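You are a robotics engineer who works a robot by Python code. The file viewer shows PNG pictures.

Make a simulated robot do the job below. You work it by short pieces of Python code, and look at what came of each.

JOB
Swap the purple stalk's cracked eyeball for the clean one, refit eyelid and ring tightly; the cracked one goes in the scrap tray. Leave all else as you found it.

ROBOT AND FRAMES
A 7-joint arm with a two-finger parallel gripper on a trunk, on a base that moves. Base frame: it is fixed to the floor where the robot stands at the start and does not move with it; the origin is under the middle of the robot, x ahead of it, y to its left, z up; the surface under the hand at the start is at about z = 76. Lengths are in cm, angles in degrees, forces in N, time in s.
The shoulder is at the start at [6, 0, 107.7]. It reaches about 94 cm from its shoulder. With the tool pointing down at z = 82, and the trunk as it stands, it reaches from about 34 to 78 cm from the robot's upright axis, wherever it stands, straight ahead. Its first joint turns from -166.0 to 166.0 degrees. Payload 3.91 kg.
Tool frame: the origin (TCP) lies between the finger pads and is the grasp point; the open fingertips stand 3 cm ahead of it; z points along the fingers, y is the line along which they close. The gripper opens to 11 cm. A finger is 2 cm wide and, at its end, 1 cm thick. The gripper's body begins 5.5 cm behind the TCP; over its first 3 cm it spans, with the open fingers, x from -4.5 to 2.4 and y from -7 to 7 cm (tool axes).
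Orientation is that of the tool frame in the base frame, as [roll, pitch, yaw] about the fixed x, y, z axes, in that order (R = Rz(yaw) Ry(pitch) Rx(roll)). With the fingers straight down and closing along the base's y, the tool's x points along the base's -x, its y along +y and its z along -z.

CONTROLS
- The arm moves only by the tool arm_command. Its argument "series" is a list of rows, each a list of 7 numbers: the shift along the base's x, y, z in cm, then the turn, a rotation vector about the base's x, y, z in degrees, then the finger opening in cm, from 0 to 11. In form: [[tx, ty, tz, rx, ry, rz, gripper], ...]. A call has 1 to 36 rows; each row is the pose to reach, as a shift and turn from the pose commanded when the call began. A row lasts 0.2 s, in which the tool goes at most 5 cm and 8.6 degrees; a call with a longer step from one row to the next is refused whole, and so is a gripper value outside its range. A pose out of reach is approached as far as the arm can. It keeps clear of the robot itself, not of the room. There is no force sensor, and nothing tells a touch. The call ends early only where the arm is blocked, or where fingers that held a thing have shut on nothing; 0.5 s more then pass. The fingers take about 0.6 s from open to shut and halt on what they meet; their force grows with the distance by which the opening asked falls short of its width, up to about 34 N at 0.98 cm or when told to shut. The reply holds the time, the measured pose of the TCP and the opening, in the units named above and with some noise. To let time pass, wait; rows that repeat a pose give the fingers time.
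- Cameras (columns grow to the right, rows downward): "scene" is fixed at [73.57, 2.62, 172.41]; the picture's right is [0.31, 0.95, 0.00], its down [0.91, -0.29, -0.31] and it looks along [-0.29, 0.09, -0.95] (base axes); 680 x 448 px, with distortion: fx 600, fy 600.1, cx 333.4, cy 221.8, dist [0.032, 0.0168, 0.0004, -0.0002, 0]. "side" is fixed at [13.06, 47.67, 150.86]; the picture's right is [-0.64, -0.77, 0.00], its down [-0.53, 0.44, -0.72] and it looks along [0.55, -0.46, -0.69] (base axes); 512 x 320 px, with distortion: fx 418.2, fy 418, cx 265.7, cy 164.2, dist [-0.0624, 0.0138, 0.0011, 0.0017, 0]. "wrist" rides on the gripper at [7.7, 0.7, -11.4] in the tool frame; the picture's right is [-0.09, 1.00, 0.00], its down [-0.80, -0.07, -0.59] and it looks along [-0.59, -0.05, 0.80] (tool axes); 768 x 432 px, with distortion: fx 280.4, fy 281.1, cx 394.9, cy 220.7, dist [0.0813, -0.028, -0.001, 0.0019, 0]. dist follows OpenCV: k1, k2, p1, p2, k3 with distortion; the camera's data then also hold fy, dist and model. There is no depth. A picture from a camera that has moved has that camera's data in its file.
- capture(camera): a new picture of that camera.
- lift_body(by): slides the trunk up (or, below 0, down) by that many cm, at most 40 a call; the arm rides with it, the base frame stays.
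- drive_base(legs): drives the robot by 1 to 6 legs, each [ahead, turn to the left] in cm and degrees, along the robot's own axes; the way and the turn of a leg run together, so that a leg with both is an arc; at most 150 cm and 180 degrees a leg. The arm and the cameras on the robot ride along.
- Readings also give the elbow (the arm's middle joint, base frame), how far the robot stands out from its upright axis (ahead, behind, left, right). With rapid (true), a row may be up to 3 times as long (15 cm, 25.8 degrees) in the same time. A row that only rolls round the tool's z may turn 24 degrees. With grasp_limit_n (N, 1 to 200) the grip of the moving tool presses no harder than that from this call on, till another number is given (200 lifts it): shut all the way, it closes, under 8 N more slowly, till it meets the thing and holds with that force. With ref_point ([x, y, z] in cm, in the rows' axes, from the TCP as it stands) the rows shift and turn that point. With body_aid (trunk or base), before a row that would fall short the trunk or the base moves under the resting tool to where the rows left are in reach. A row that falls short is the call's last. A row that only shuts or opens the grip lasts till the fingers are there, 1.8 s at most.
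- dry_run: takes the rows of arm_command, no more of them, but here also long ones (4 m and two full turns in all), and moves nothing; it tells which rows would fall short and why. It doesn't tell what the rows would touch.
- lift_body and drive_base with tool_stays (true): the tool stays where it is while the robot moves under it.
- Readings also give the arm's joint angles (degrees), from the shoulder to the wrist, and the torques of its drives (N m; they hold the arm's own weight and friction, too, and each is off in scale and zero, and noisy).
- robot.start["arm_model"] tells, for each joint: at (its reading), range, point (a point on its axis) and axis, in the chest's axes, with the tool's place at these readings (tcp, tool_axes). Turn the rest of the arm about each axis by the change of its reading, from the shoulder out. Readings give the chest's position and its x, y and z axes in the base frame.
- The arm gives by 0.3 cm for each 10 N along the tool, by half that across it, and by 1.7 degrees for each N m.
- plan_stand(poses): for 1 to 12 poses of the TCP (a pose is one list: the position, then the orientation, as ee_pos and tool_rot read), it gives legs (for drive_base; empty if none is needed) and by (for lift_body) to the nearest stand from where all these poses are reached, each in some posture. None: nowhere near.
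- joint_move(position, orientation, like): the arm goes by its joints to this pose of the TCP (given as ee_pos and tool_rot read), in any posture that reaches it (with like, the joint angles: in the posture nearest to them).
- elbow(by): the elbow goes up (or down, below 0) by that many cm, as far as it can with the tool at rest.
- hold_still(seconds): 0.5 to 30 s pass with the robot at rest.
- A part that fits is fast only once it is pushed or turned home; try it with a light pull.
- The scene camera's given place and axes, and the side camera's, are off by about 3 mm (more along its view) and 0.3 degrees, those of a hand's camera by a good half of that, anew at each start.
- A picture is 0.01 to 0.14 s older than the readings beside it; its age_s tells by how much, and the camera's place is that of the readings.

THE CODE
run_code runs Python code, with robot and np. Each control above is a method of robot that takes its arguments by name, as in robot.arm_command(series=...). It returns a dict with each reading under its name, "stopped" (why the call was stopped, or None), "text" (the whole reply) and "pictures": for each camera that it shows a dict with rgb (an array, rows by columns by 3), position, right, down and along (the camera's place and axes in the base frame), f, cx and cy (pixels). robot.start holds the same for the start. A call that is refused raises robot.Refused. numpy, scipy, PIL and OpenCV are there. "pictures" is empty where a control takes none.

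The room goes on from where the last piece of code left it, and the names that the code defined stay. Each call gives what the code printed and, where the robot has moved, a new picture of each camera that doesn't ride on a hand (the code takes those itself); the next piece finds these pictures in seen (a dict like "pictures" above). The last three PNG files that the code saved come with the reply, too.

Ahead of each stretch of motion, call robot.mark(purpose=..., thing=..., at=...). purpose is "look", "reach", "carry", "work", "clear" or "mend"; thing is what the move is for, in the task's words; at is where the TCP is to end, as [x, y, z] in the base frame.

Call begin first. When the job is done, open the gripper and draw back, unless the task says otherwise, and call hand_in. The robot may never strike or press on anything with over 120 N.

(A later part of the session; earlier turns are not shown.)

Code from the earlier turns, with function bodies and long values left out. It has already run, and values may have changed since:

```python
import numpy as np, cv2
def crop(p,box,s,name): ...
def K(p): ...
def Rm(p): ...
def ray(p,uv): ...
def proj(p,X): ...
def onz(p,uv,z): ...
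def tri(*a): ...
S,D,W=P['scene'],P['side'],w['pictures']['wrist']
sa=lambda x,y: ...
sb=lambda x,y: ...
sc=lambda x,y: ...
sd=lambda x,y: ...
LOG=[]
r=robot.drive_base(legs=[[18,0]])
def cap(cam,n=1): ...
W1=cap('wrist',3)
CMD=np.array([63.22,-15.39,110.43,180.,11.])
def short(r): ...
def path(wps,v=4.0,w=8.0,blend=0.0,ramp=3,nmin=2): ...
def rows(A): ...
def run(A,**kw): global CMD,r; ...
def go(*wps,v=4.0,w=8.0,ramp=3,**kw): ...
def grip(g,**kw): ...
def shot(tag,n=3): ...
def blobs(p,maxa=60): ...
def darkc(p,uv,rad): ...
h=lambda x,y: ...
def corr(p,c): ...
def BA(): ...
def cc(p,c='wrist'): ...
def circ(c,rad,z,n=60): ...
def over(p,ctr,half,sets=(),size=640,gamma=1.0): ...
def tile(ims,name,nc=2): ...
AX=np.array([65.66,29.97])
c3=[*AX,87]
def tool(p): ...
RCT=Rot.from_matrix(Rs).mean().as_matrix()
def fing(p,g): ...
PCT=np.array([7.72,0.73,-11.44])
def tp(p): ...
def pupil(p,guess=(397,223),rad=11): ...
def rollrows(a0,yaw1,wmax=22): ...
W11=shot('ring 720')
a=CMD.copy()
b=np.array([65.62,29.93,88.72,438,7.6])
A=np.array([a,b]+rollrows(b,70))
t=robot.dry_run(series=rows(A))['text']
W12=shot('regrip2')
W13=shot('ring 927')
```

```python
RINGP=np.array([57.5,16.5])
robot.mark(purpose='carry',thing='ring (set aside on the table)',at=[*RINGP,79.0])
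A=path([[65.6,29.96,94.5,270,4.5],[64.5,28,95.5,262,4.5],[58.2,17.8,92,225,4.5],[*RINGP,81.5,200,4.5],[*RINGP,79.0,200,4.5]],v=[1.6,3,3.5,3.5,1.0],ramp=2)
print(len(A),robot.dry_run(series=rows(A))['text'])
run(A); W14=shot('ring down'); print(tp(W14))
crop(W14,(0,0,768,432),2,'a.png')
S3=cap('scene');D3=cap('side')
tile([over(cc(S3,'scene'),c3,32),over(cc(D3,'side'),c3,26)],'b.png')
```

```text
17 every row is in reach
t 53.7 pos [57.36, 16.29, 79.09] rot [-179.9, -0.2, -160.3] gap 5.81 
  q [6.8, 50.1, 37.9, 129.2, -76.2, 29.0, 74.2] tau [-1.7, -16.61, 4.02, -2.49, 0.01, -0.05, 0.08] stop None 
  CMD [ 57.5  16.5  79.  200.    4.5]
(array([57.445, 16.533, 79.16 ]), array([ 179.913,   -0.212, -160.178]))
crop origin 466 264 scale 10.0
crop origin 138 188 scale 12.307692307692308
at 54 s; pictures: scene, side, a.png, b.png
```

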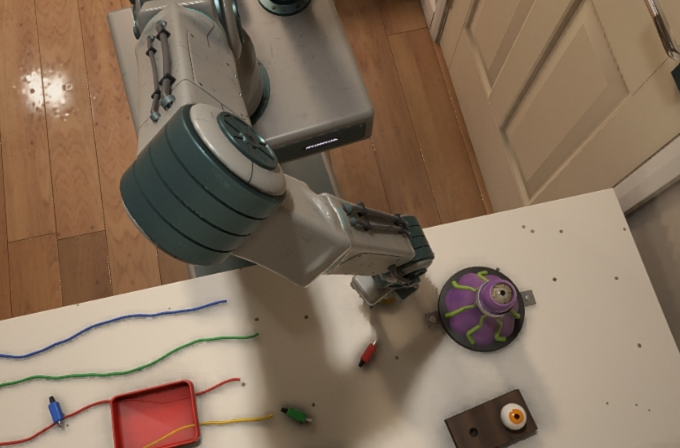

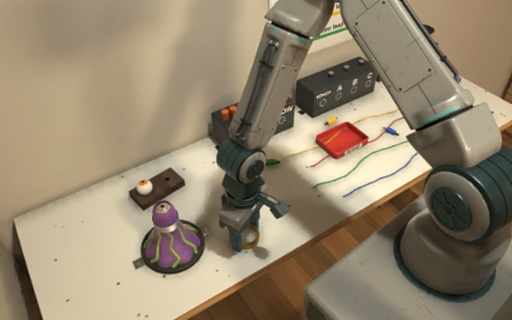

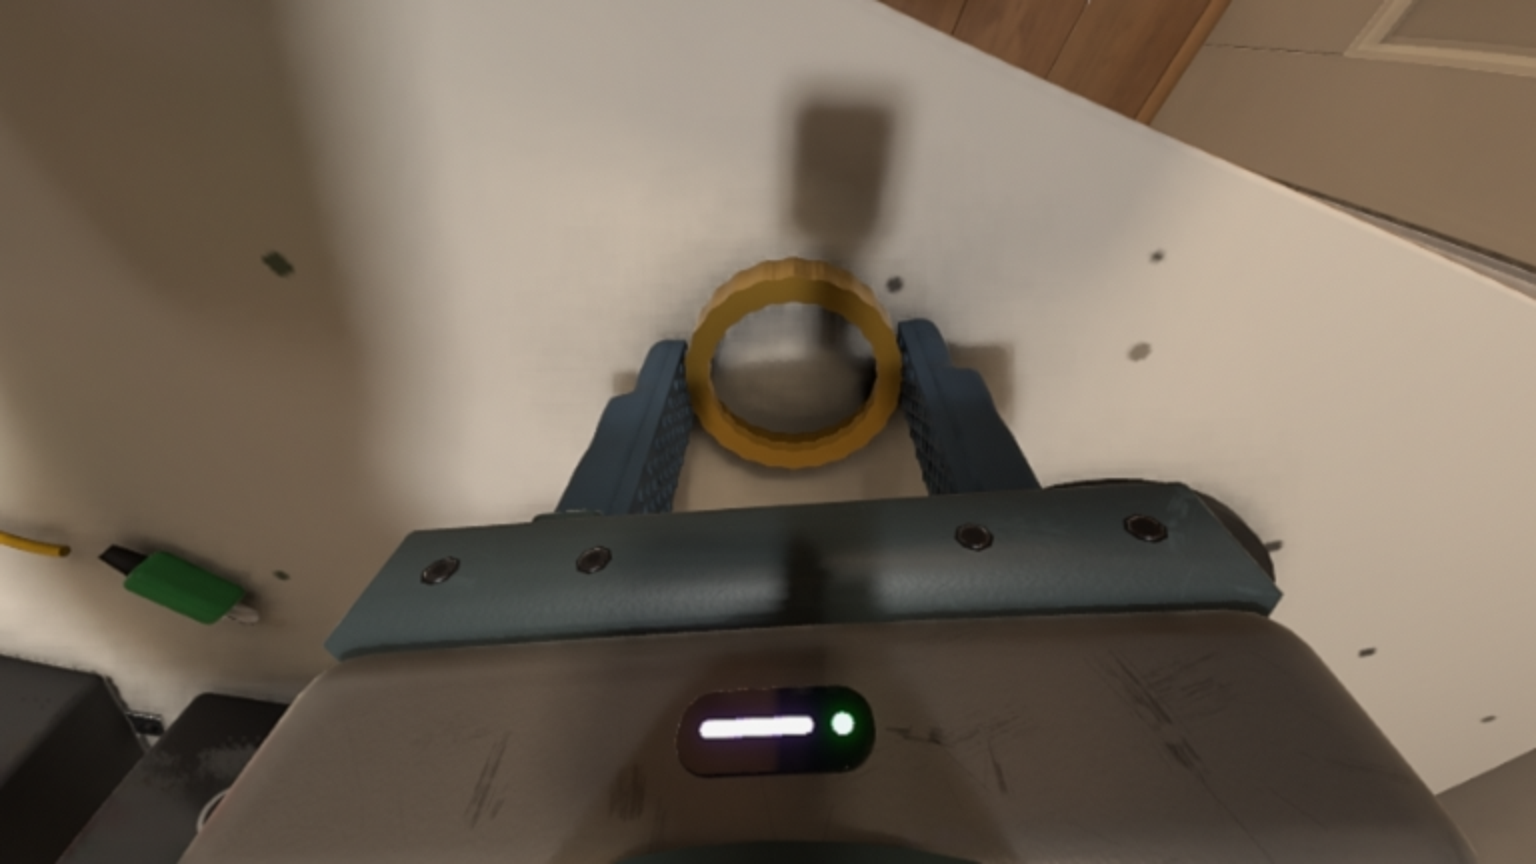

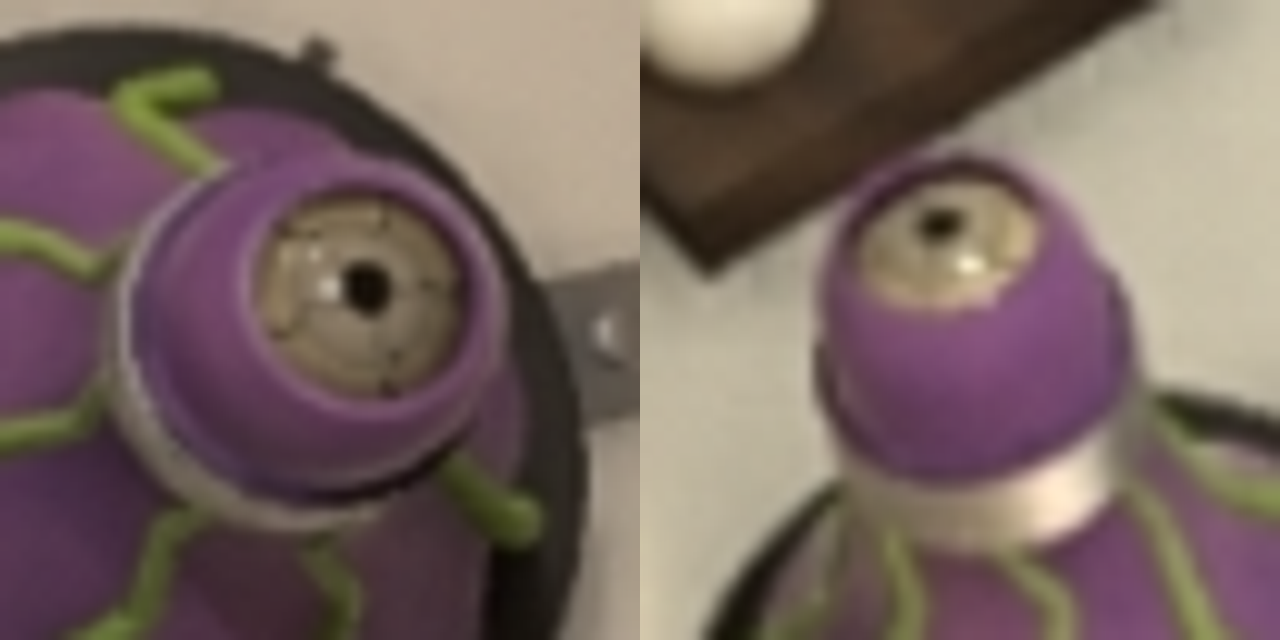

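```python
robot.mark(purpose='clear',thing='ring',at=[*RINGP,82])
grip(7.6); W15=shot('ring released')
robot.mark(purpose='reach',thing='eyelid',at=[65.65,29.97,89.0])
go([*RINGP,82,200,7.6],[59.5,20,92.5,200,7.6],[62.5,25,94.5,200,7.2],[65.65,29.97,94,200,7.0],v=[2.5,4,4,3],ramp=2)
W16=shot('above lid'); print(tp(W16))
sets=[circ(AX,2.55,85.4),circ(AX,2.55,84.2),circ(AX,1.5,89.1),circ(AX,2.2,85.8),circ(AX,2.2,87.5)]
tile([over(cc(W16),c3,70,gamma=.7),over(cc(W16),c3,70,sets,gamma=.7),over(cc(S3,'scene'),c3,32,sets),over(cc(D3,'side'),c3,26,sets)],'a.png')
tile([over(cc(q),(397,195),90,gamma=.7) for q in (W14,W15)],'b.png')
```

```text
t 54.2 pos [57.36, 16.31, 79.07] rot [-179.9, -0.2, -160.3] gap 7.62 
  q [6.8, 50.2, 37.8, 129.2, -76.2, 29.0, 74.3] tau [-1.01, -16.46, 4.05, -2.42, 0.1, 0.1, -0.01] stop None 
  CMD [ 57.5  16.5  79.  200.    7.6]
t 56.7 pos [65.68, 30.04, 93.99] rot [-179.9, -0.4, -160.2] gap 7.04 
  q [2.9, 48.5, 56.2, 101.9, -47.7, 57.3, 52.8] tau [-1.32, -18.4, 5.81, -5.8, -0.01, 0.04, 0.11] stop None 
  CMD [ 65.65  29.97  94.   200.     7.  ]
(array([65.727, 29.957, 93.961]), array([-179.903,   -0.299, -160.06 ]))
crop origin 327 82 scale 4.571428571428571
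crop origin 327 82 scale 4.571428571428571
crop origin 466 264 scale 10.0
crop origin 138 188 scale 12.307692307692308
crop origin 307 105 scale 3.5555555555555554
crop origin 307 105 scale 3.5555555555555554
at 57 s; pictures: scene, side, a.png, b.png
```

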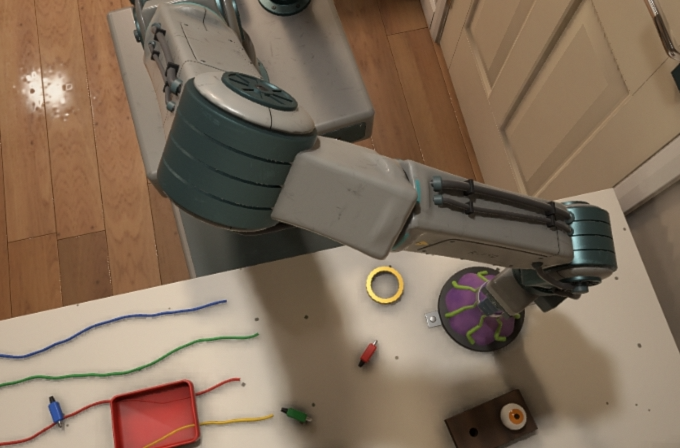

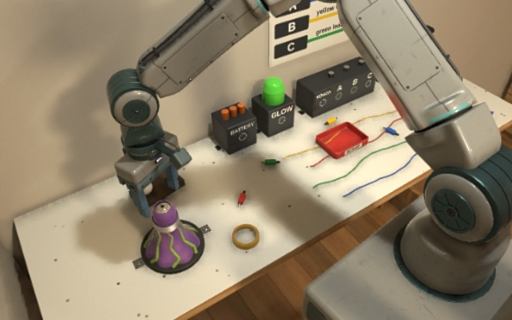

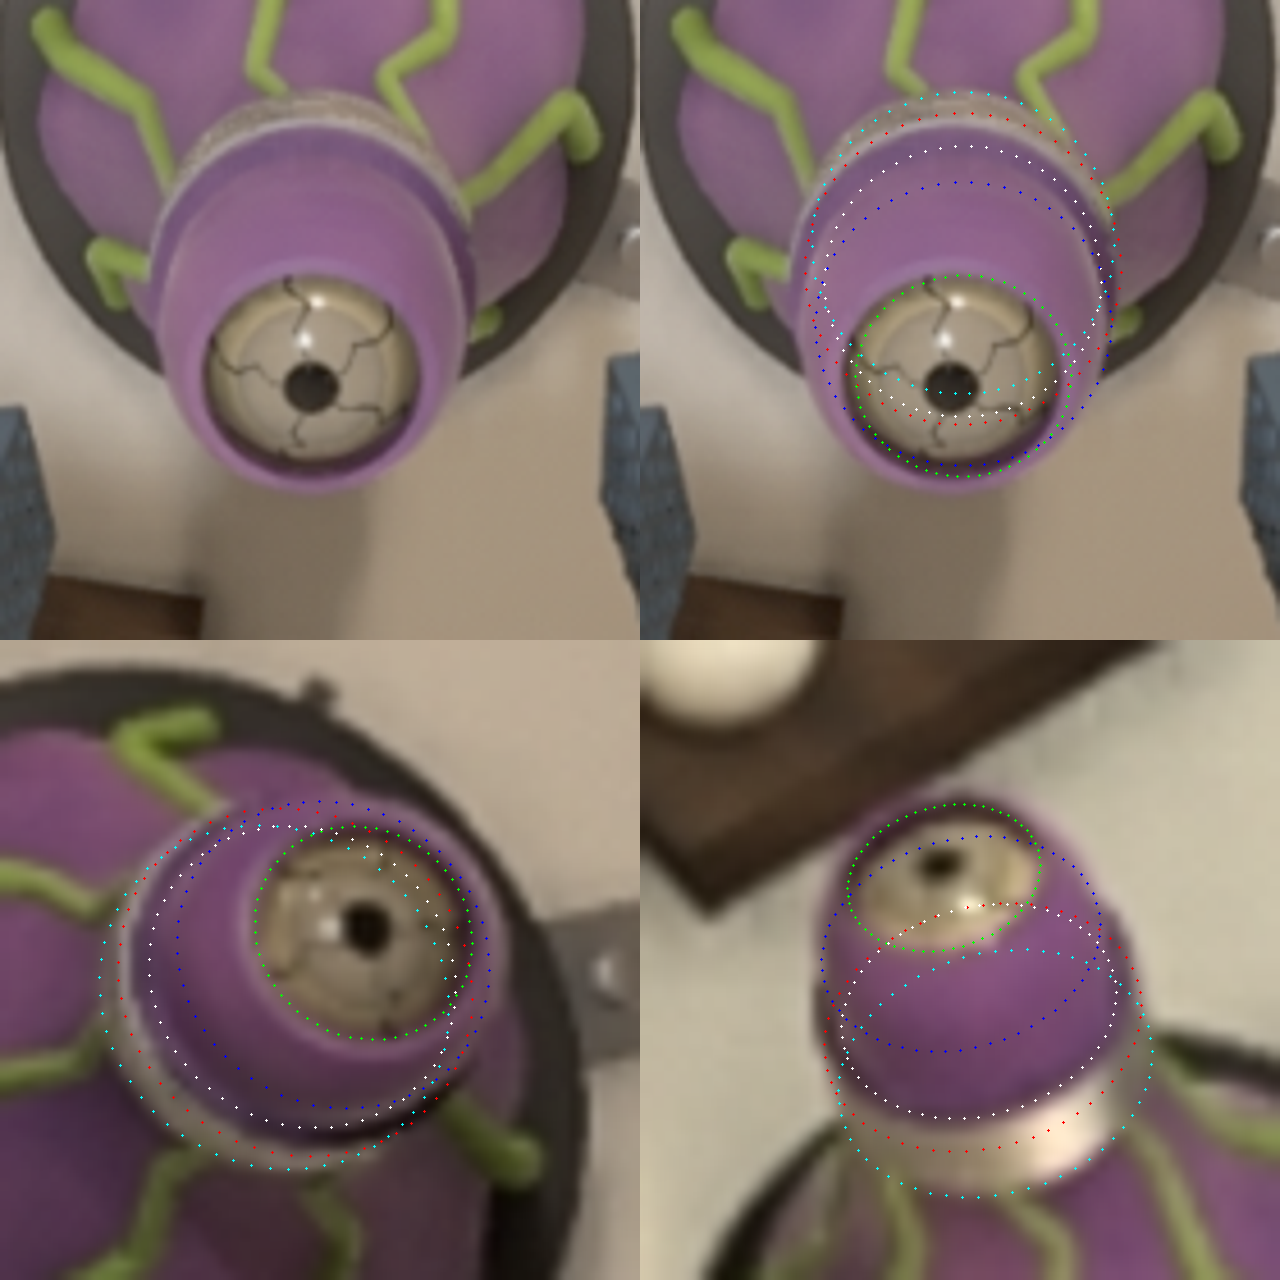

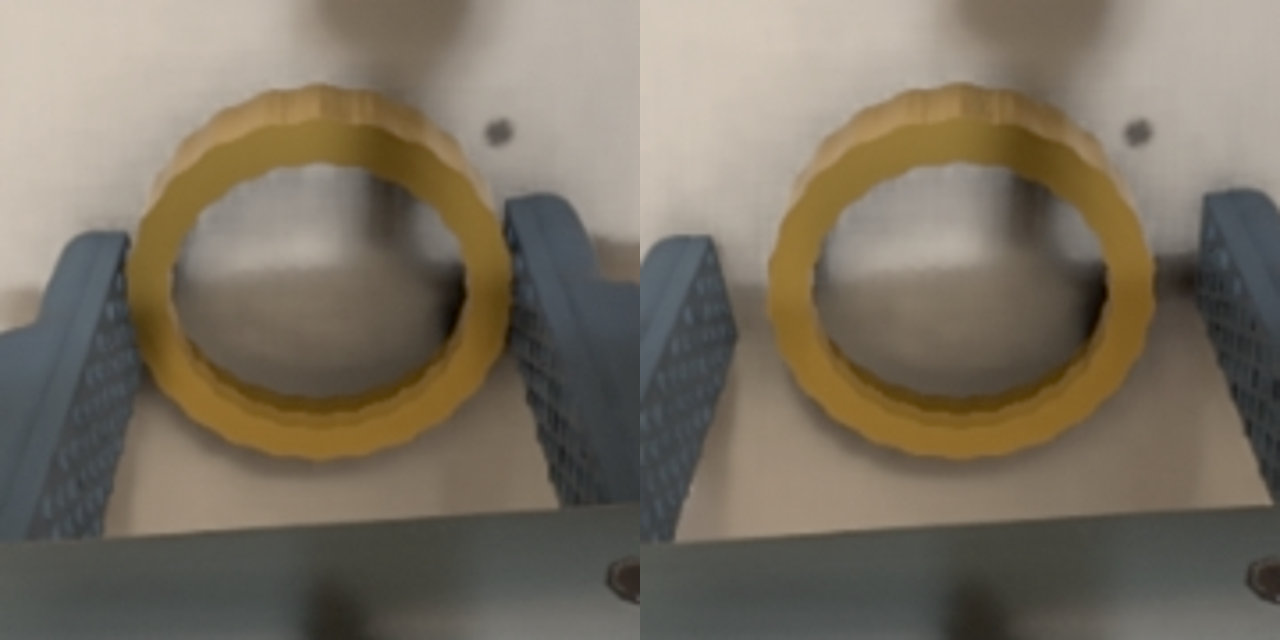

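```python
TC=dict(W); TC['position']=PCT.copy(); TC['right'],TC['down'],TC['along']=RCT; TC=cc(TC)   # wrist camera in the tool frame
def intool(uv,z): return onz(TC,uv,z)
for e in LOG:
    if e['tag'] in('around ring','ring gripped','ring 40','ring 140','ring 352','ring 387','ring regrip','ring 557','ring 720','open','regrip2','ring 927','above lid','above'):
        t1,_=tp(e['p']); t0=np.array(e['r']['ee_pos']); t=(t0+t1)/2
        zt_=t[2]-89.32; uv=darkc(e['p'],proj(TC,[0,0,zt_])[0],11 if zt_<2 else 8); o=intool(uv,zt_)
        R=tool(e['p'])[1]; print(e['tag'].ljust(14),uv,o,t+R@o,e['cmd'][:3]+R@o)
```

```text
above          [397.864 140.401] [0.111 0.112 8.818] [65.597 29.88  89.319] [65.544 29.89  89.181]
around ring    [396.754 222.625] [-0.189 -0.027 -0.926] [65.587 29.894 89.32 ] [65.51  29.853 89.226]
ring gripped   [397.431 223.018] [-0.197  0.005 -0.95 ] [65.592 29.892 89.32 ] [65.529 29.826 89.251]
ring 40        [396.565 222.486] [-0.201 -0.037 -0.897] [65.577 29.778 89.32 ] [65.612 29.774 89.228]
ring 140       [396.56  221.718] [-0.162 -0.034 -0.888] [65.676 29.882 89.319] [65.83  29.958 89.387]
ring 352       [397.361 219.892] [-0.158  0.006 -0.751] [65.581 29.877 89.32 ] [65.5   29.816 89.551]
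ring 387       [396.768 219.691] [-0.158 -0.023 -0.732] [65.478 29.838 89.319] [65.555 29.772 89.632]
ring regrip    [396.168 217.304] [-0.087 -0.046 -0.63 ] [65.598 29.903 89.32 ] [65.596 29.835 89.21 ]
ring 557       [396.532 216.044] [-0.081 -0.027 -0.537] [65.653 30.053 89.32 ] [65.641 30.012 89.587]
ring 720       [396.249 214.015] [-0.083 -0.041 -0.362] [65.591 29.827 89.32 ] [65.568 29.855 89.512]
open           [395.317 215.866] [-0.043 -0.083 -0.568] [65.617 29.844 89.32 ] [65.527 29.923 89.288]
regrip2        [396.6   215.654] [-0.019 -0.018 -0.592] [65.62  29.888 89.32 ] [65.596 29.92  89.312]
ring 927       [397.194 209.599] [-0.07   0.009 -0.003] [65.703 29.995 89.32 ] [65.591 30.03  89.253]
above lid      [394.623 166.271] [ 0.056 -0.123  4.656] [65.673 29.848 89.321] [65.619 29.819 89.345]
at 57 s; pictures: none, as the robot has not moved
```

```python
AX=np.array([65.61,29.88]); c3=[*AX,87]
go([65.61,29.85,89.4,200,6.6],v=2,ramp=2)
W17=shot('around lid'); print(tp(W17))
def off(p,zobj,rad=10,rr=None):
    t=(np.array((rr or r)['ee_pos'])+tp(p)[0])/2; z=t[2]-zobj; uv=darkc(p,proj(TC,[0,0,z])[0],rad); o=intool(uv,z); print('uv',uv,'tool',o,'world',t+tool(p)[1]@o); return o
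o=off(W17,89.32)
if np.hypot(*o[:2])<0.2:
    grip(3.0,grasp_limit_n=20); W18=shot('lid gripped'); off(W18,89.32)
    tile([over(cc(q),(397,195),90,gamma=.7) for q in (W17,W18)],'a.png')
```

```text
t 57.9 pos [65.49, 29.88, 89.46] rot [-179.8, -0.4, -160.2] gap 6.71 
  q [1.1, 52.0, 52.7, 103.2, -51.8, 53.0, 55.6] tau [-1.6, -18.67, 5.66, -5.02, -0.03, 0.02, 0.08] stop None 
  CMD [ 65.61  29.85  89.4  200.     6.6 ]
(array([65.72 , 29.791, 89.515]), array([-179.92 ,   -0.266, -159.999]))
uv [397.208 208.803] tool [-0.137  0.005  0.168] world [65.732 29.886 89.319]
t 59.1 pos [65.5, 29.84, 89.44] rot [179.9, -0.1, -160.2] gap 4.42 
  q [1.3, 51.9, 52.7, 103.5, -51.9, 52.6, 55.6] tau [-1.48, -18.66, 5.85, -5.16, 0.13, 0.1, 0.01] stop None 
  CMD [ 65.61  29.85  89.4  200.     3.  ]
uv [397.963 209.168] tool [-0.16   0.041  0.163] world [65.709 29.96  89.32 ]
crop origin 307 105 scale 3.5555555555555554
crop origin 307 105 scale 3.5555555555555554
at 59 s; pictures: scene, side, a.png
```

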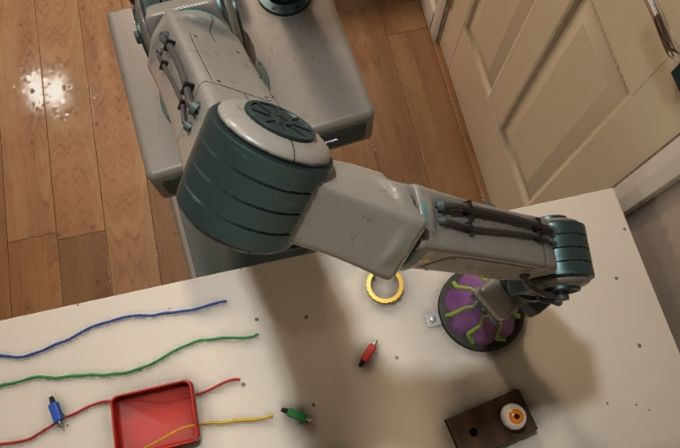

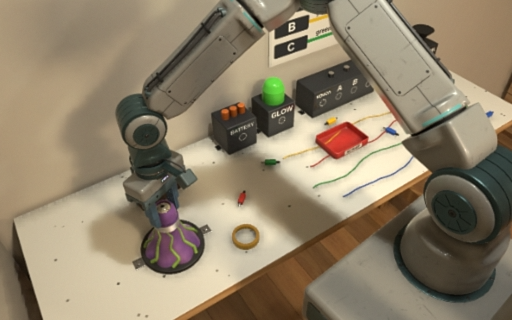

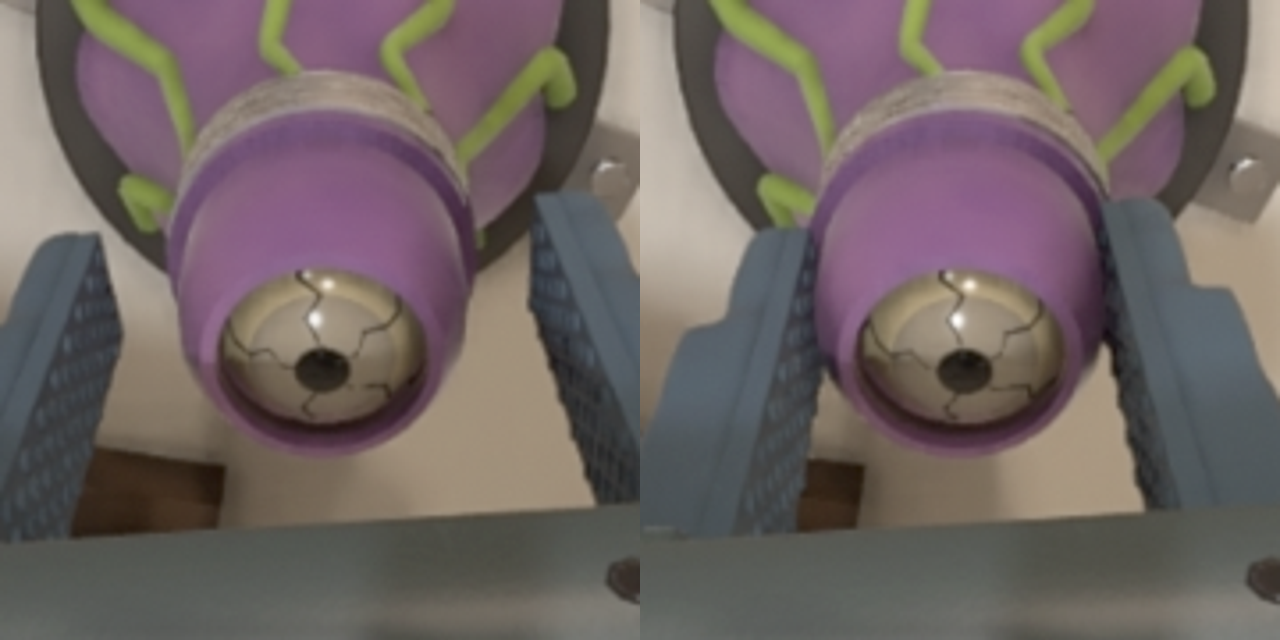

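```python
LIDP=np.array([57.0,7.0])
robot.mark(purpose='carry',thing='eyelid (set aside on the table)',at=[*LIDP,79.7])
go([65.61,29.85,95,200,3.0],v=1.5,ramp=2)
W19=shot('lid lifted'); print(tp(W19))
D4=cap('side'); S4=cap('scene')
tile([over(cc(W19),(397,175),90,gamma=.7),over(cc(D4,'side'),[*AX,90],32)],'a.png')
```

```text
t 60.6 pos [65.66, 29.72, 94.96] rot [179.9, -0.1, -160.2] gap 4.42 
  q [4.0, 47.5, 57.5, 102.1, -47.0, 58.0, 52.3] tau [-1.59, -17.71, 5.9, -5.94, 0.16, 0.17, 0.02] stop None 
  CMD [ 65.61  29.85  95.   200.     3.  ]
(array([65.819, 29.901, 95.211]), array([ 179.867,   -0.054, -160.109]))
crop origin 307 85 scale 3.5555555555555554
crop origin 130 172 scale 10.0
at 61 s; pictures: scene, side, a.png
```

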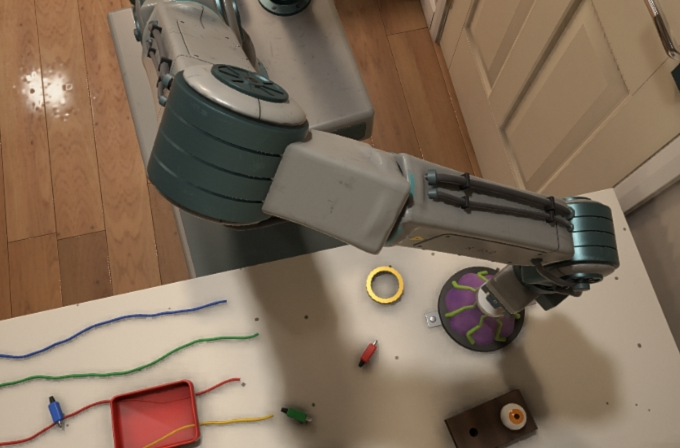

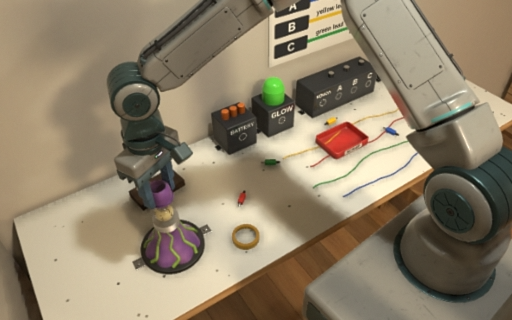

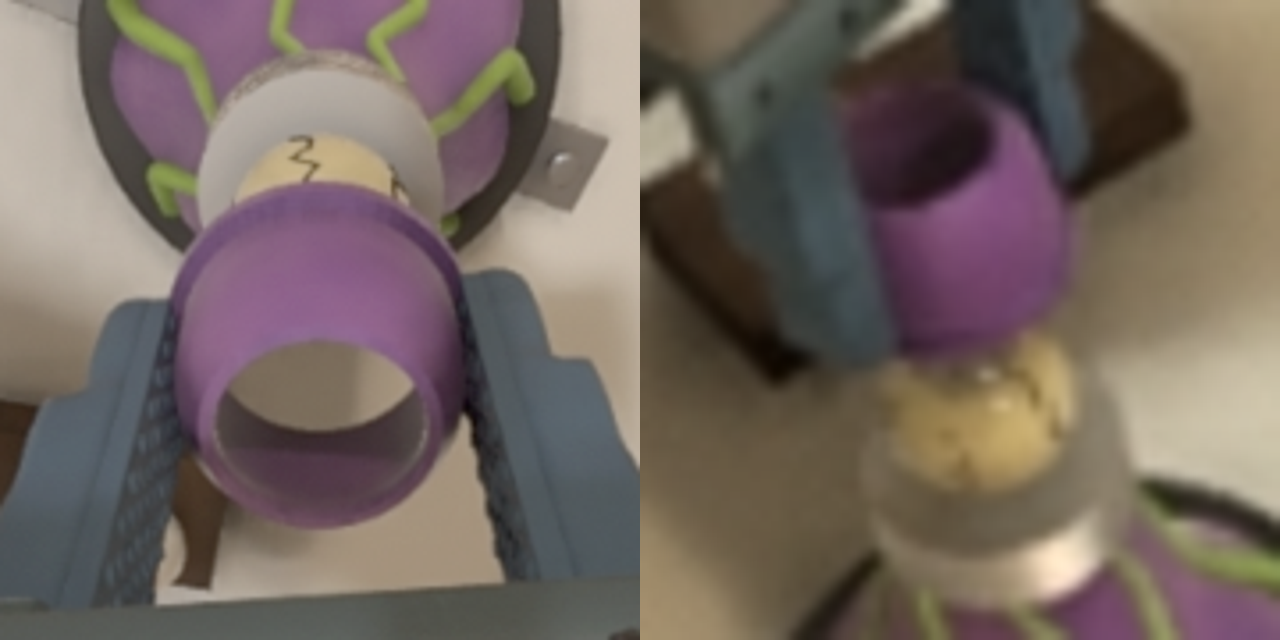

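```python
go([63.5,24,94.5,200,3],[57.6,8.8,85,200,3],[*LIDP,81.5,200,3],[*LIDP,79.4,200,3],v=[4,4,3,1.0],ramp=2)
W20=shot('lid down'); print(tp(W20))
S5=cap('scene');D5=cap('side')
def sph(p,c,rad,n=50):
    c=np.array(c,float); d=c-p['position']; L=np.linalg.norm(d); d/=L; u=np.cross(d,[0.3,0.9,0.1]); u/=np.linalg.norm(u); v=np.cross(d,u)
    a=np.linspace(0,2*np.pi,n,endpoint=False)[:,None]; return c-d*rad**2/L+rad*np.sqrt(1-(rad/L)**2)*(np.cos(a)*u+np.sin(a)*v)
A0=[65.668,29.967]; E0=[81.948,27.48]
ims=[]
for p,hh in((cc(S5,'scene'),32),(cc(D5,'side'),26)): ims.append(over(p,c3,hh,[circ(A0,2.55,85.96),sph(p,[*A0,87.6],1.7)]))
for p,hh in((cc(S5,'scene'),32),(cc(D5,'side'),26)): ims.append(over(p,[*E0,79.6],hh,[circ([82.376,21.48],.6,77.97,20),sph(p,[*E0,79.6],1.7)]))
tile(ims,'a.png')
tile([over(cc(q),(397,195),90,gamma=.7) for q in (W19,W20)],'b.png')
```

```text
t 63.3 pos [56.97, 6.95, 79.52] rot [179.9, -0.1, -160.2] gap 4.42 
  q [19.9, 46.9, 35.3, 135.7, -82.8, 25.0, 68.1] tau [-1.54, -16.37, 3.24, -1.92, 0.06, 0.03, 0.05] stop None 
  CMD [ 57.    7.   79.4 200.    3. ]
(array([56.939,  6.983, 79.556]), array([ 179.832,   -0.082, -160.055]))
crop origin 465 263 scale 10.0
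crop origin 139 188 scale 12.307692307692308
crop origin 481 384 scale 10.0
crop origin 118 161 scale 12.307692307692308
crop origin 307 105 scale 3.5555555555555554
crop origin 307 105 scale 3.5555555555555554
at 63 s; pictures: scene, side, a.png, b.png
```

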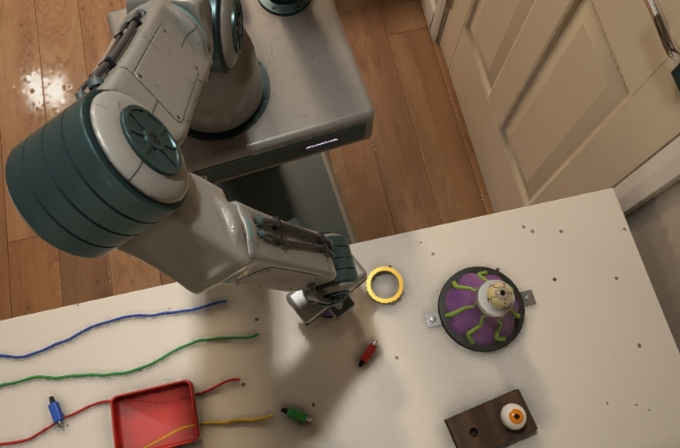

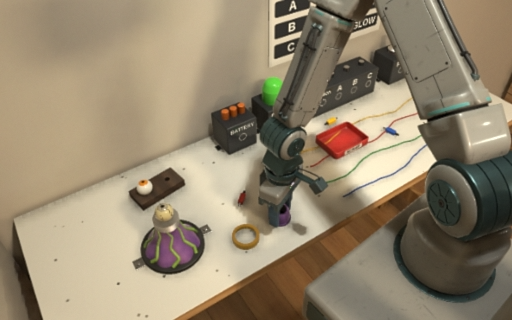

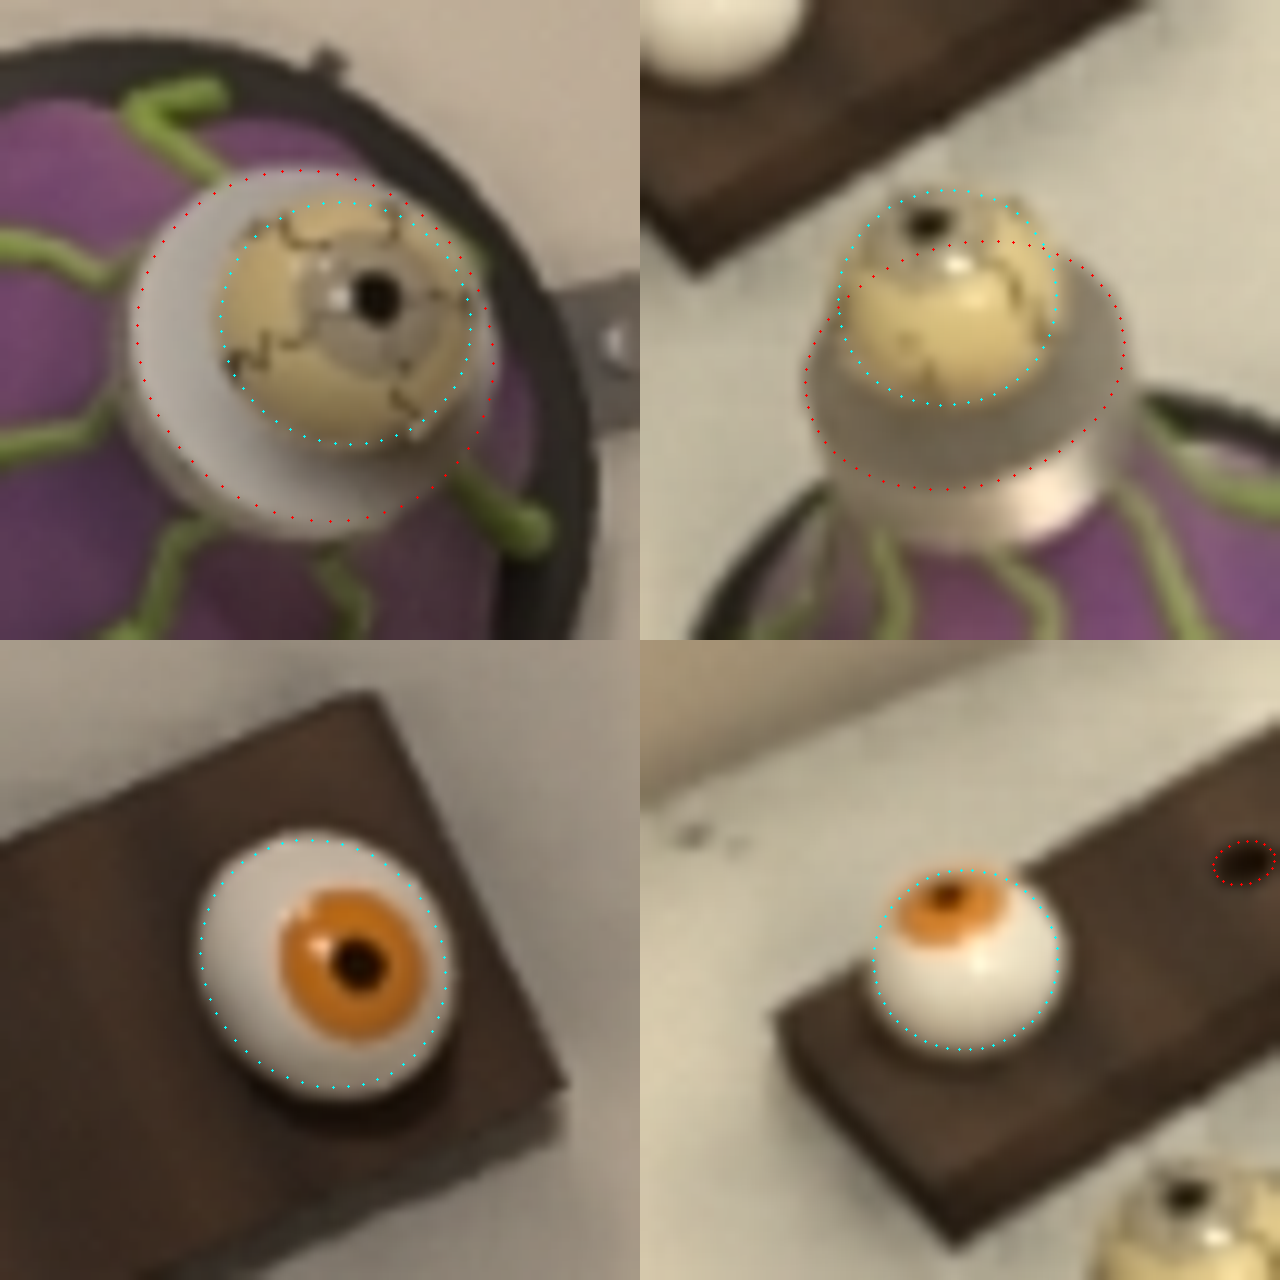

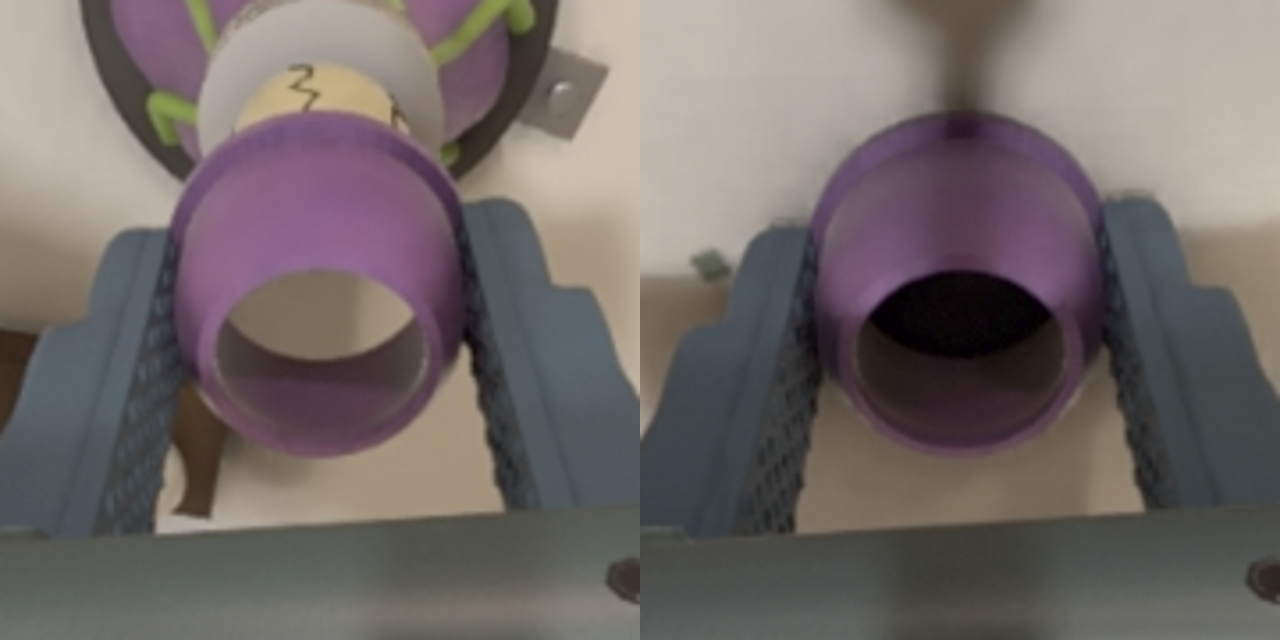

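```python
robot.mark(purpose='clear',thing='eyelid',at=[*LIDP,83.5])
grip(6.4); W21=shot('lid released')
robot.mark(purpose='reach',thing='cracked eyeball',at=[65.68,29.87,89.35])
go([*LIDP,84,200,6.4],[59.5,14,92.5,200,6.4],[63.3,23.5,95,200,6],[65.68,29.87,94.5,200,5.8],[65.68,29.87,89.35,200,5.8],v=[3,4,4,3.5,1.8],ramp=2)
W22=shot('around cracked'); print(tp(W22)); o=off(W22,89.32)
tile([over(cc(q),(397,195),90,gamma=.7) for q in (W21,W22)],'a.png')
```

```text
t 63.9 pos [56.98, 6.95, 79.52] rot [179.9, 0.0, -160.2] gap 6.41 
  q [19.9, 46.9, 35.3, 135.7, -82.8, 25.0, 68.1] tau [-1.21, -15.74, 3.39, -1.89, 0.13, 0.09, 0.04] stop None 
  CMD [ 57.    7.   79.4 200.    6.4]
t 67.1 pos [65.56, 29.85, 89.38] rot [-180.0, -0.2, -160.3] gap 5.85 
  q [0.1, 51.3, 51.1, 103.0, -50.5, 52.0, 54.7] tau [-1.42, -19.99, 5.83, -4.93, 0.05, 0.04, 0.08] stop None 
  CMD [ 65.68  29.87  89.35 200.     5.8 ]
(array([65.693, 29.916, 89.371]), array([-179.923,   -0.155, -160.102]))
uv [396.129 207.837] tool [ 0.002 -0.039  0.055] world [65.638 29.846 89.32 ]
crop origin 307 105 scale 3.5555555555555554
crop origin 307 105 scale 3.5555555555555554
at 67 s; pictures: scene, side, a.png
```

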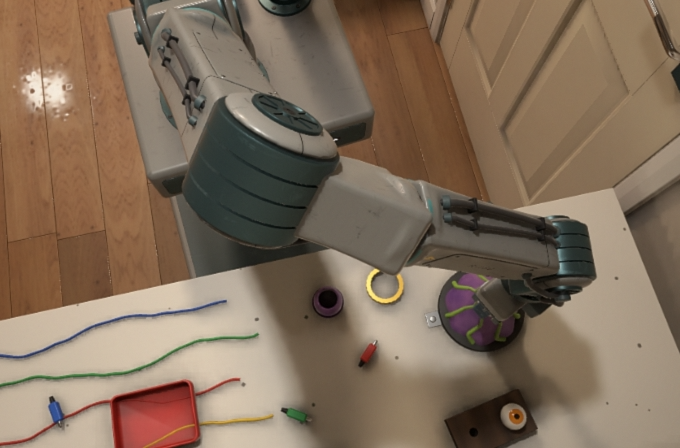

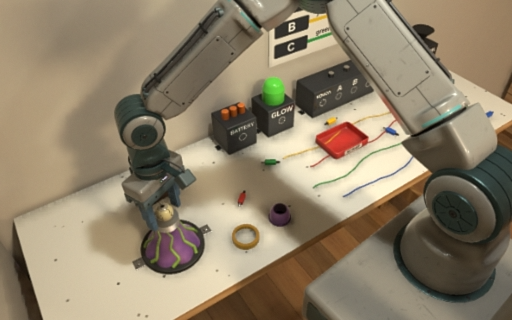

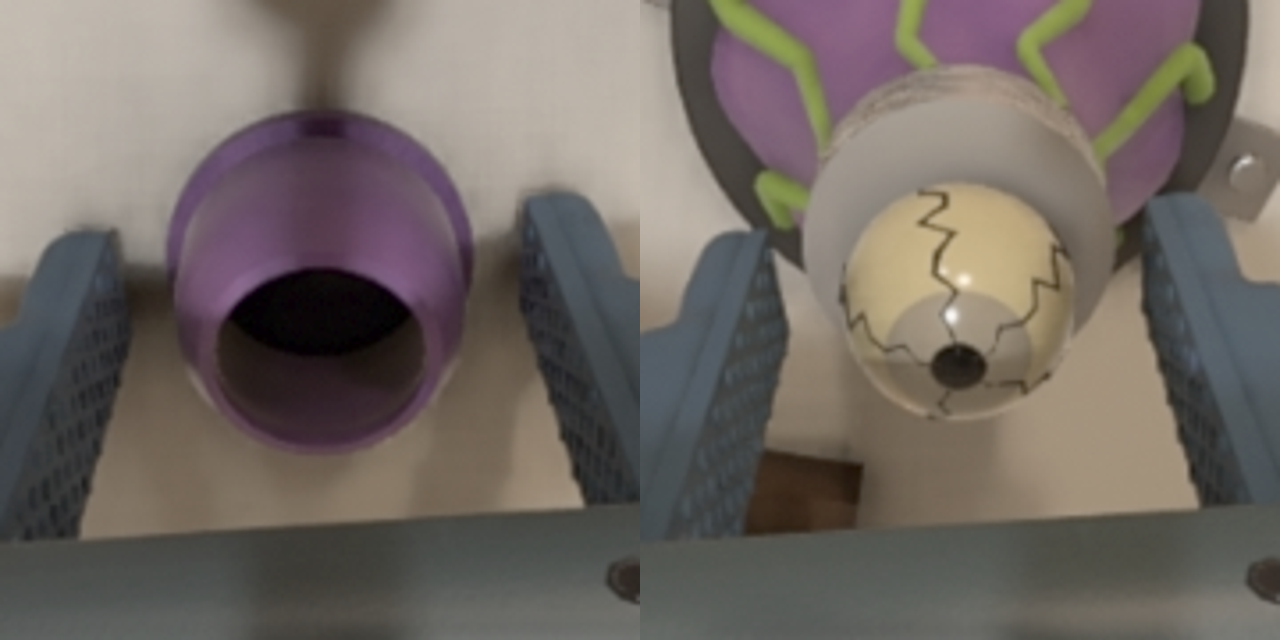

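```python
grip(2.0,grasp_limit_n=25); W23=shot('cracked gripped'); off(W23,89.32)
robot.mark(purpose='carry',thing='cracked eyeball (to the scrap tray)',at=[66,-22.5,80.5])
go([65.68,29.87,89.95,200,2.0],v=0.6,ramp=1)
W24=shot('cracked pull'); print(tp(W24),pupil(W23,(396,208),10),pupil(W24,(396,208),10))
if (r['ee_pos'][2]+tp(W24)[0][2])/2>89.8 and abs(pupil(W24,(396,208),10)[1]-pupil(W23,(396,208),10)[1])<1.5:
    go([65.68,29.87,94,200,2.0],v=1.5,ramp=2)
    W24=shot('cracked lifted'); print(tp(W24))
D6=cap('side',1)
tile([over(cc(q),(397,195),90,gamma=.7) for q in (W23,W24)]+[over(cc(D6,'side'),[*AX,89],30)],'a.png')
```

```text
t 68.5 pos [65.71, 29.7, 89.42] rot [-179.9, -0.1, -160.3] gap 3.45 
  q [0.2, 51.2, 51.2, 103.1, -50.5, 52.0, 54.6] tau [-0.98, -19.19, 5.65, -4.84, 0.01, 0.05, 0.06] stop None 
  CMD [ 65.68  29.87  89.35 200.     2.  ]
uv [395.955 206.661] tool [-0.007 -0.048  0.175] world [65.705 29.756 89.32 ]
t 69.5 pos [65.59, 29.9, 90.05] rot [-179.9, -0.2, -160.3] gap 3.45 
  q [0.8, 51.3, 52.4, 103.0, -50.8, 53.0, 54.9] tau [-1.05, -19.59, 6.03, -4.94, 0.12, 0.12, 0.02] stop None 
  CMD [ 65.68  29.87  89.95 200.     2.  ]
(array([65.663, 29.936, 89.977]), array([-179.883,   -0.108, -160.067])) [395.955 206.661] [395.966 206.665]
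t 71.0 pos [65.58, 30.0, 94.03] rot [-179.9, -0.2, -160.3] gap 3.45 
  q [2.5, 47.5, 55.2, 102.3, -46.7, 56.5, 52.2] tau [-1.01, -18.76, 6.1, -5.36, 0.19, 0.2, 0.04] stop None 
  CMD [ 65.68  29.87  94.   200.     2.  ]
(array([65.762, 29.841, 94.112]), array([-179.874,   -0.223, -160.031]))
crop origin 307 105 scale 3.5555555555555554
crop origin 307 105 scale 3.5555555555555554
crop origin 133 177 scale 10.666666666666666
at 71 s; pictures: scene, side, a.png
```

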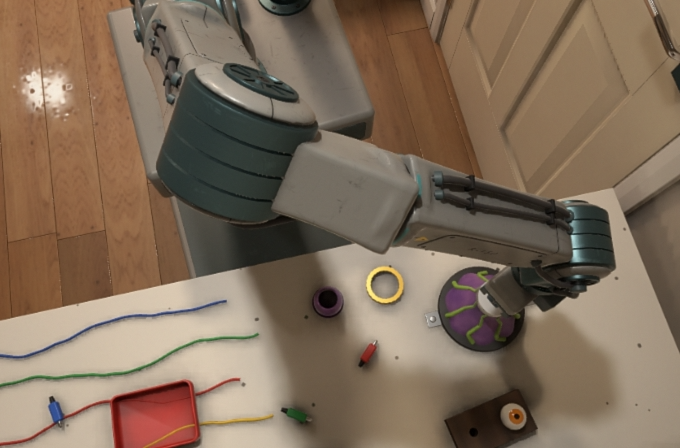

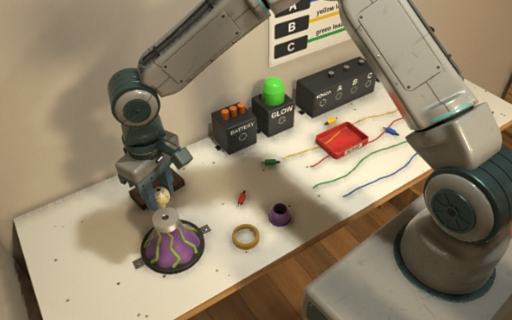

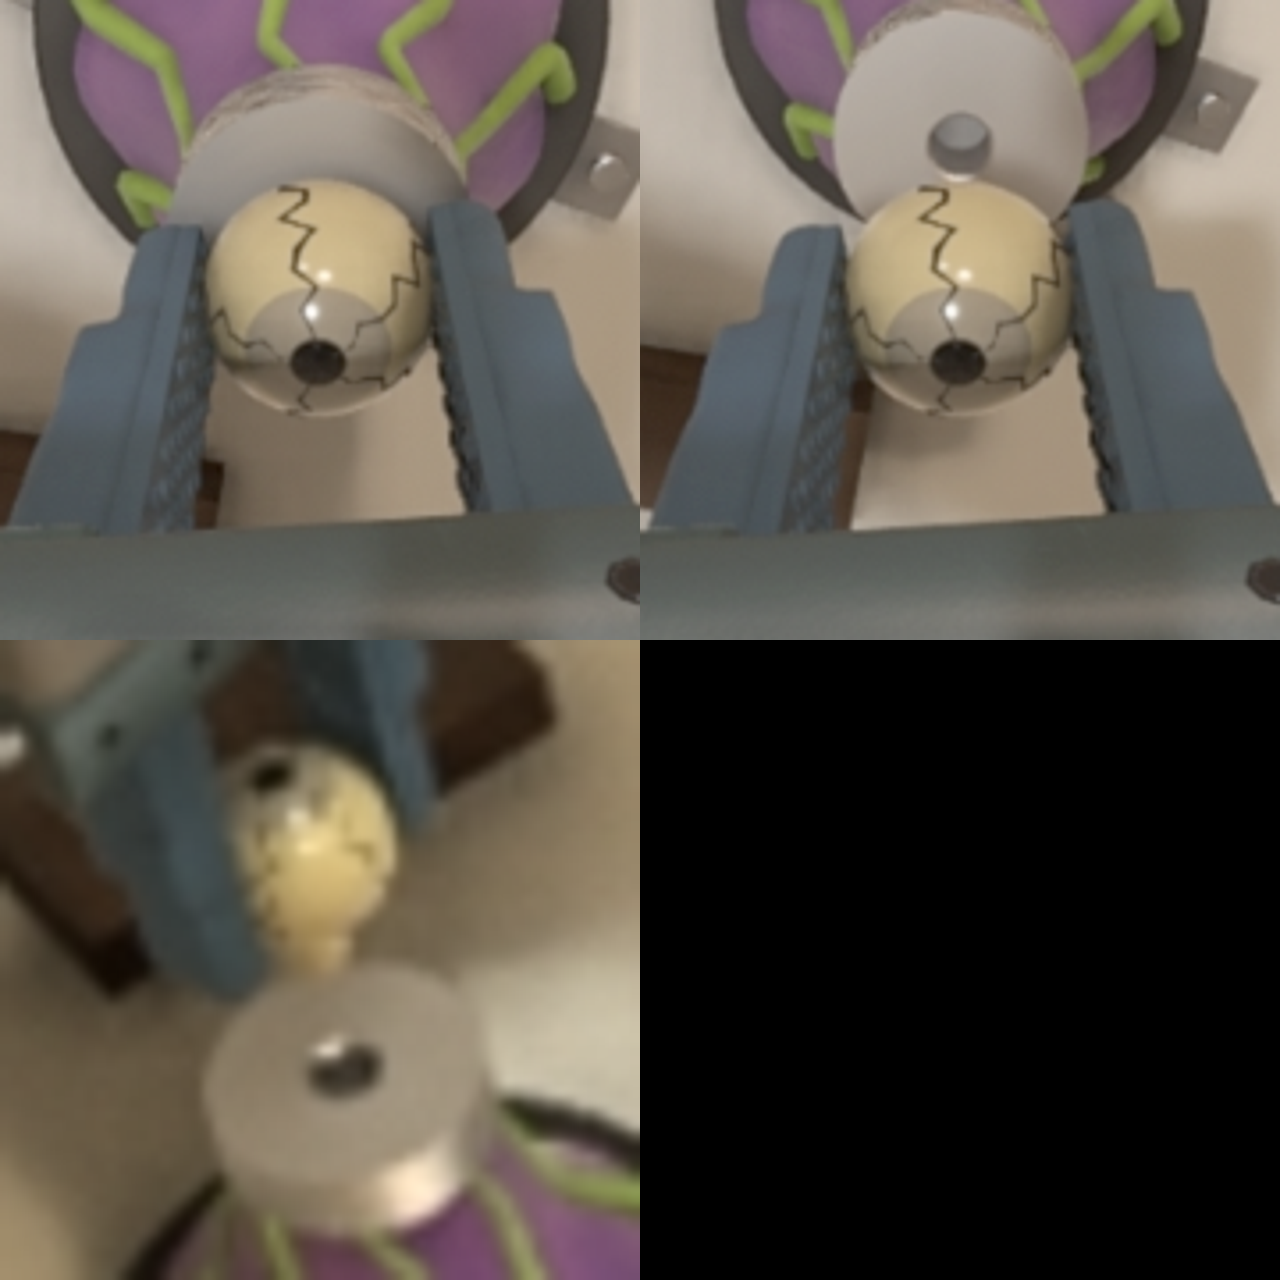

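```python
Sc,Dc=cc(S,'scene'),cc(D,'side')
cs=[tri((Sc,sc(392,410)),(Dc,sd(758,620)),(cc(W1),h(609,139))),tri((Sc,sc(665,350)),(Dc,sd(610,688)),(cc(W1),h(774,139))),tri((Sc,sc(695,558)),(Dc,sd(522,612)),(cc(W1),h(776,267))),tri((Dc,sd(660,550)),(cc(W1),h(629,266)))]
print(cs); TR=np.mean([c[0] for c in cs],0); print(TR)
zc=87.55+4.65
over(cc(D6,'side'),[*AX,89],24,[sph(cc(D6,'side'),[*A0,zc],1.75),circ(A0,.55,zc-2.8,20),circ(A0,.62,85.96,20)],size=800).save('a.png')
print(intool((307+320/3.5556-.5,105+143/3.5556-.5),94.07-85.96))
```

```text
[(array([ 61.12, -27.8 ,  78.5 ]), [0.09, 0.07, 0.03]), (array([ 62.27, -16.42,  78.65]), [0.09, 0.2, 0.28]), (array([ 70.75, -17.33,  78.37]), [0.18, 0.14, 0.05]), (array([ 69.93, -28.99,  77.77]), [0.08, 0.08])]
[ 66.017 -22.635  78.323]
crop origin 139 183 scale 16.666666666666668
[0.071 0.005 8.11 ]
at 71 s; pictures: a.png
```

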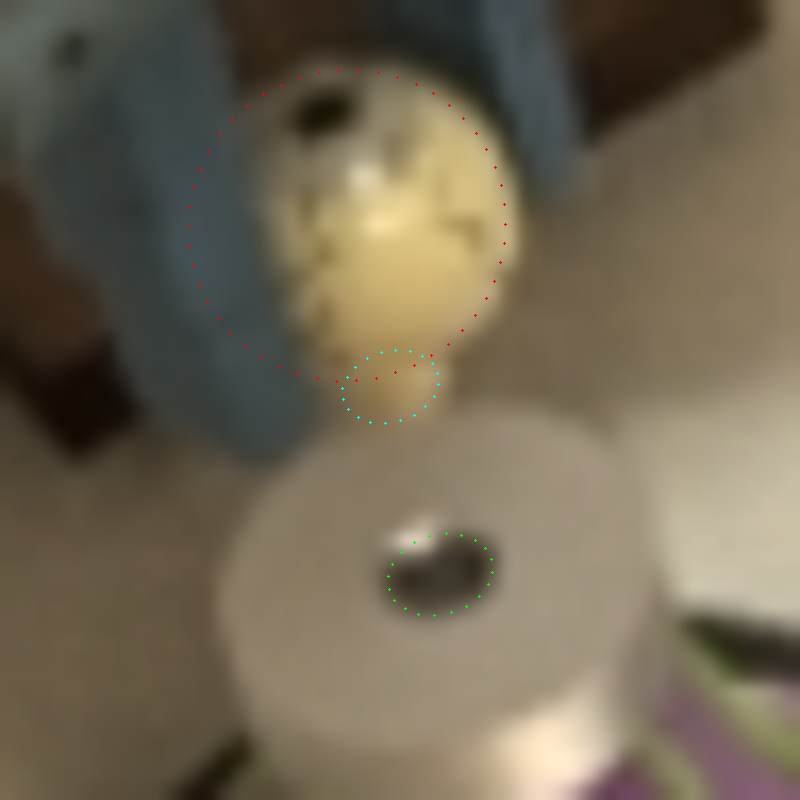

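```python
robot.mark(purpose='carry',thing='cracked eyeball (to the scrap tray)',at=[65.9,-22.6,81.05])
A=path([[65.7,20,94.3,196,2],[65.9,-18,89,178,2],[65.9,-22.6,86,175,2],[65.9,-22.6,82.5,175,2],[65.9,-22.6,81.05,175,2]],v=[4.5,4.6,3.5,2.5,1.0],ramp=2)
print(len(A),robot.dry_run(series=rows(A))['text']); run(A)
W25=shot('in tray'); print(tp(W25),pupil(W25,(396,208),10))
crop(W25,(0,0,768,432),1.6,'a.png')
```

```text
17 every row is in reach
t 74.6 pos [65.89, -22.63, 81.23] rot [-179.8, -0.1, 174.8] gap 3.45 
  q [59.1, 54.0, 40.2, 110.1, -57.1, 38.7, 22.8] tau [-1.67, -18.51, 4.59, -4.12, 0.17, 0.05, -0.03] stop None 
  CMD [ 65.9  -22.6   81.05 175.     2.  ]
(array([ 66.086, -22.673,  81.305]), array([-179.913,   -0.043,  174.948])) [395.951 206.518]
at 75 s; pictures: scene, side, a.png
```

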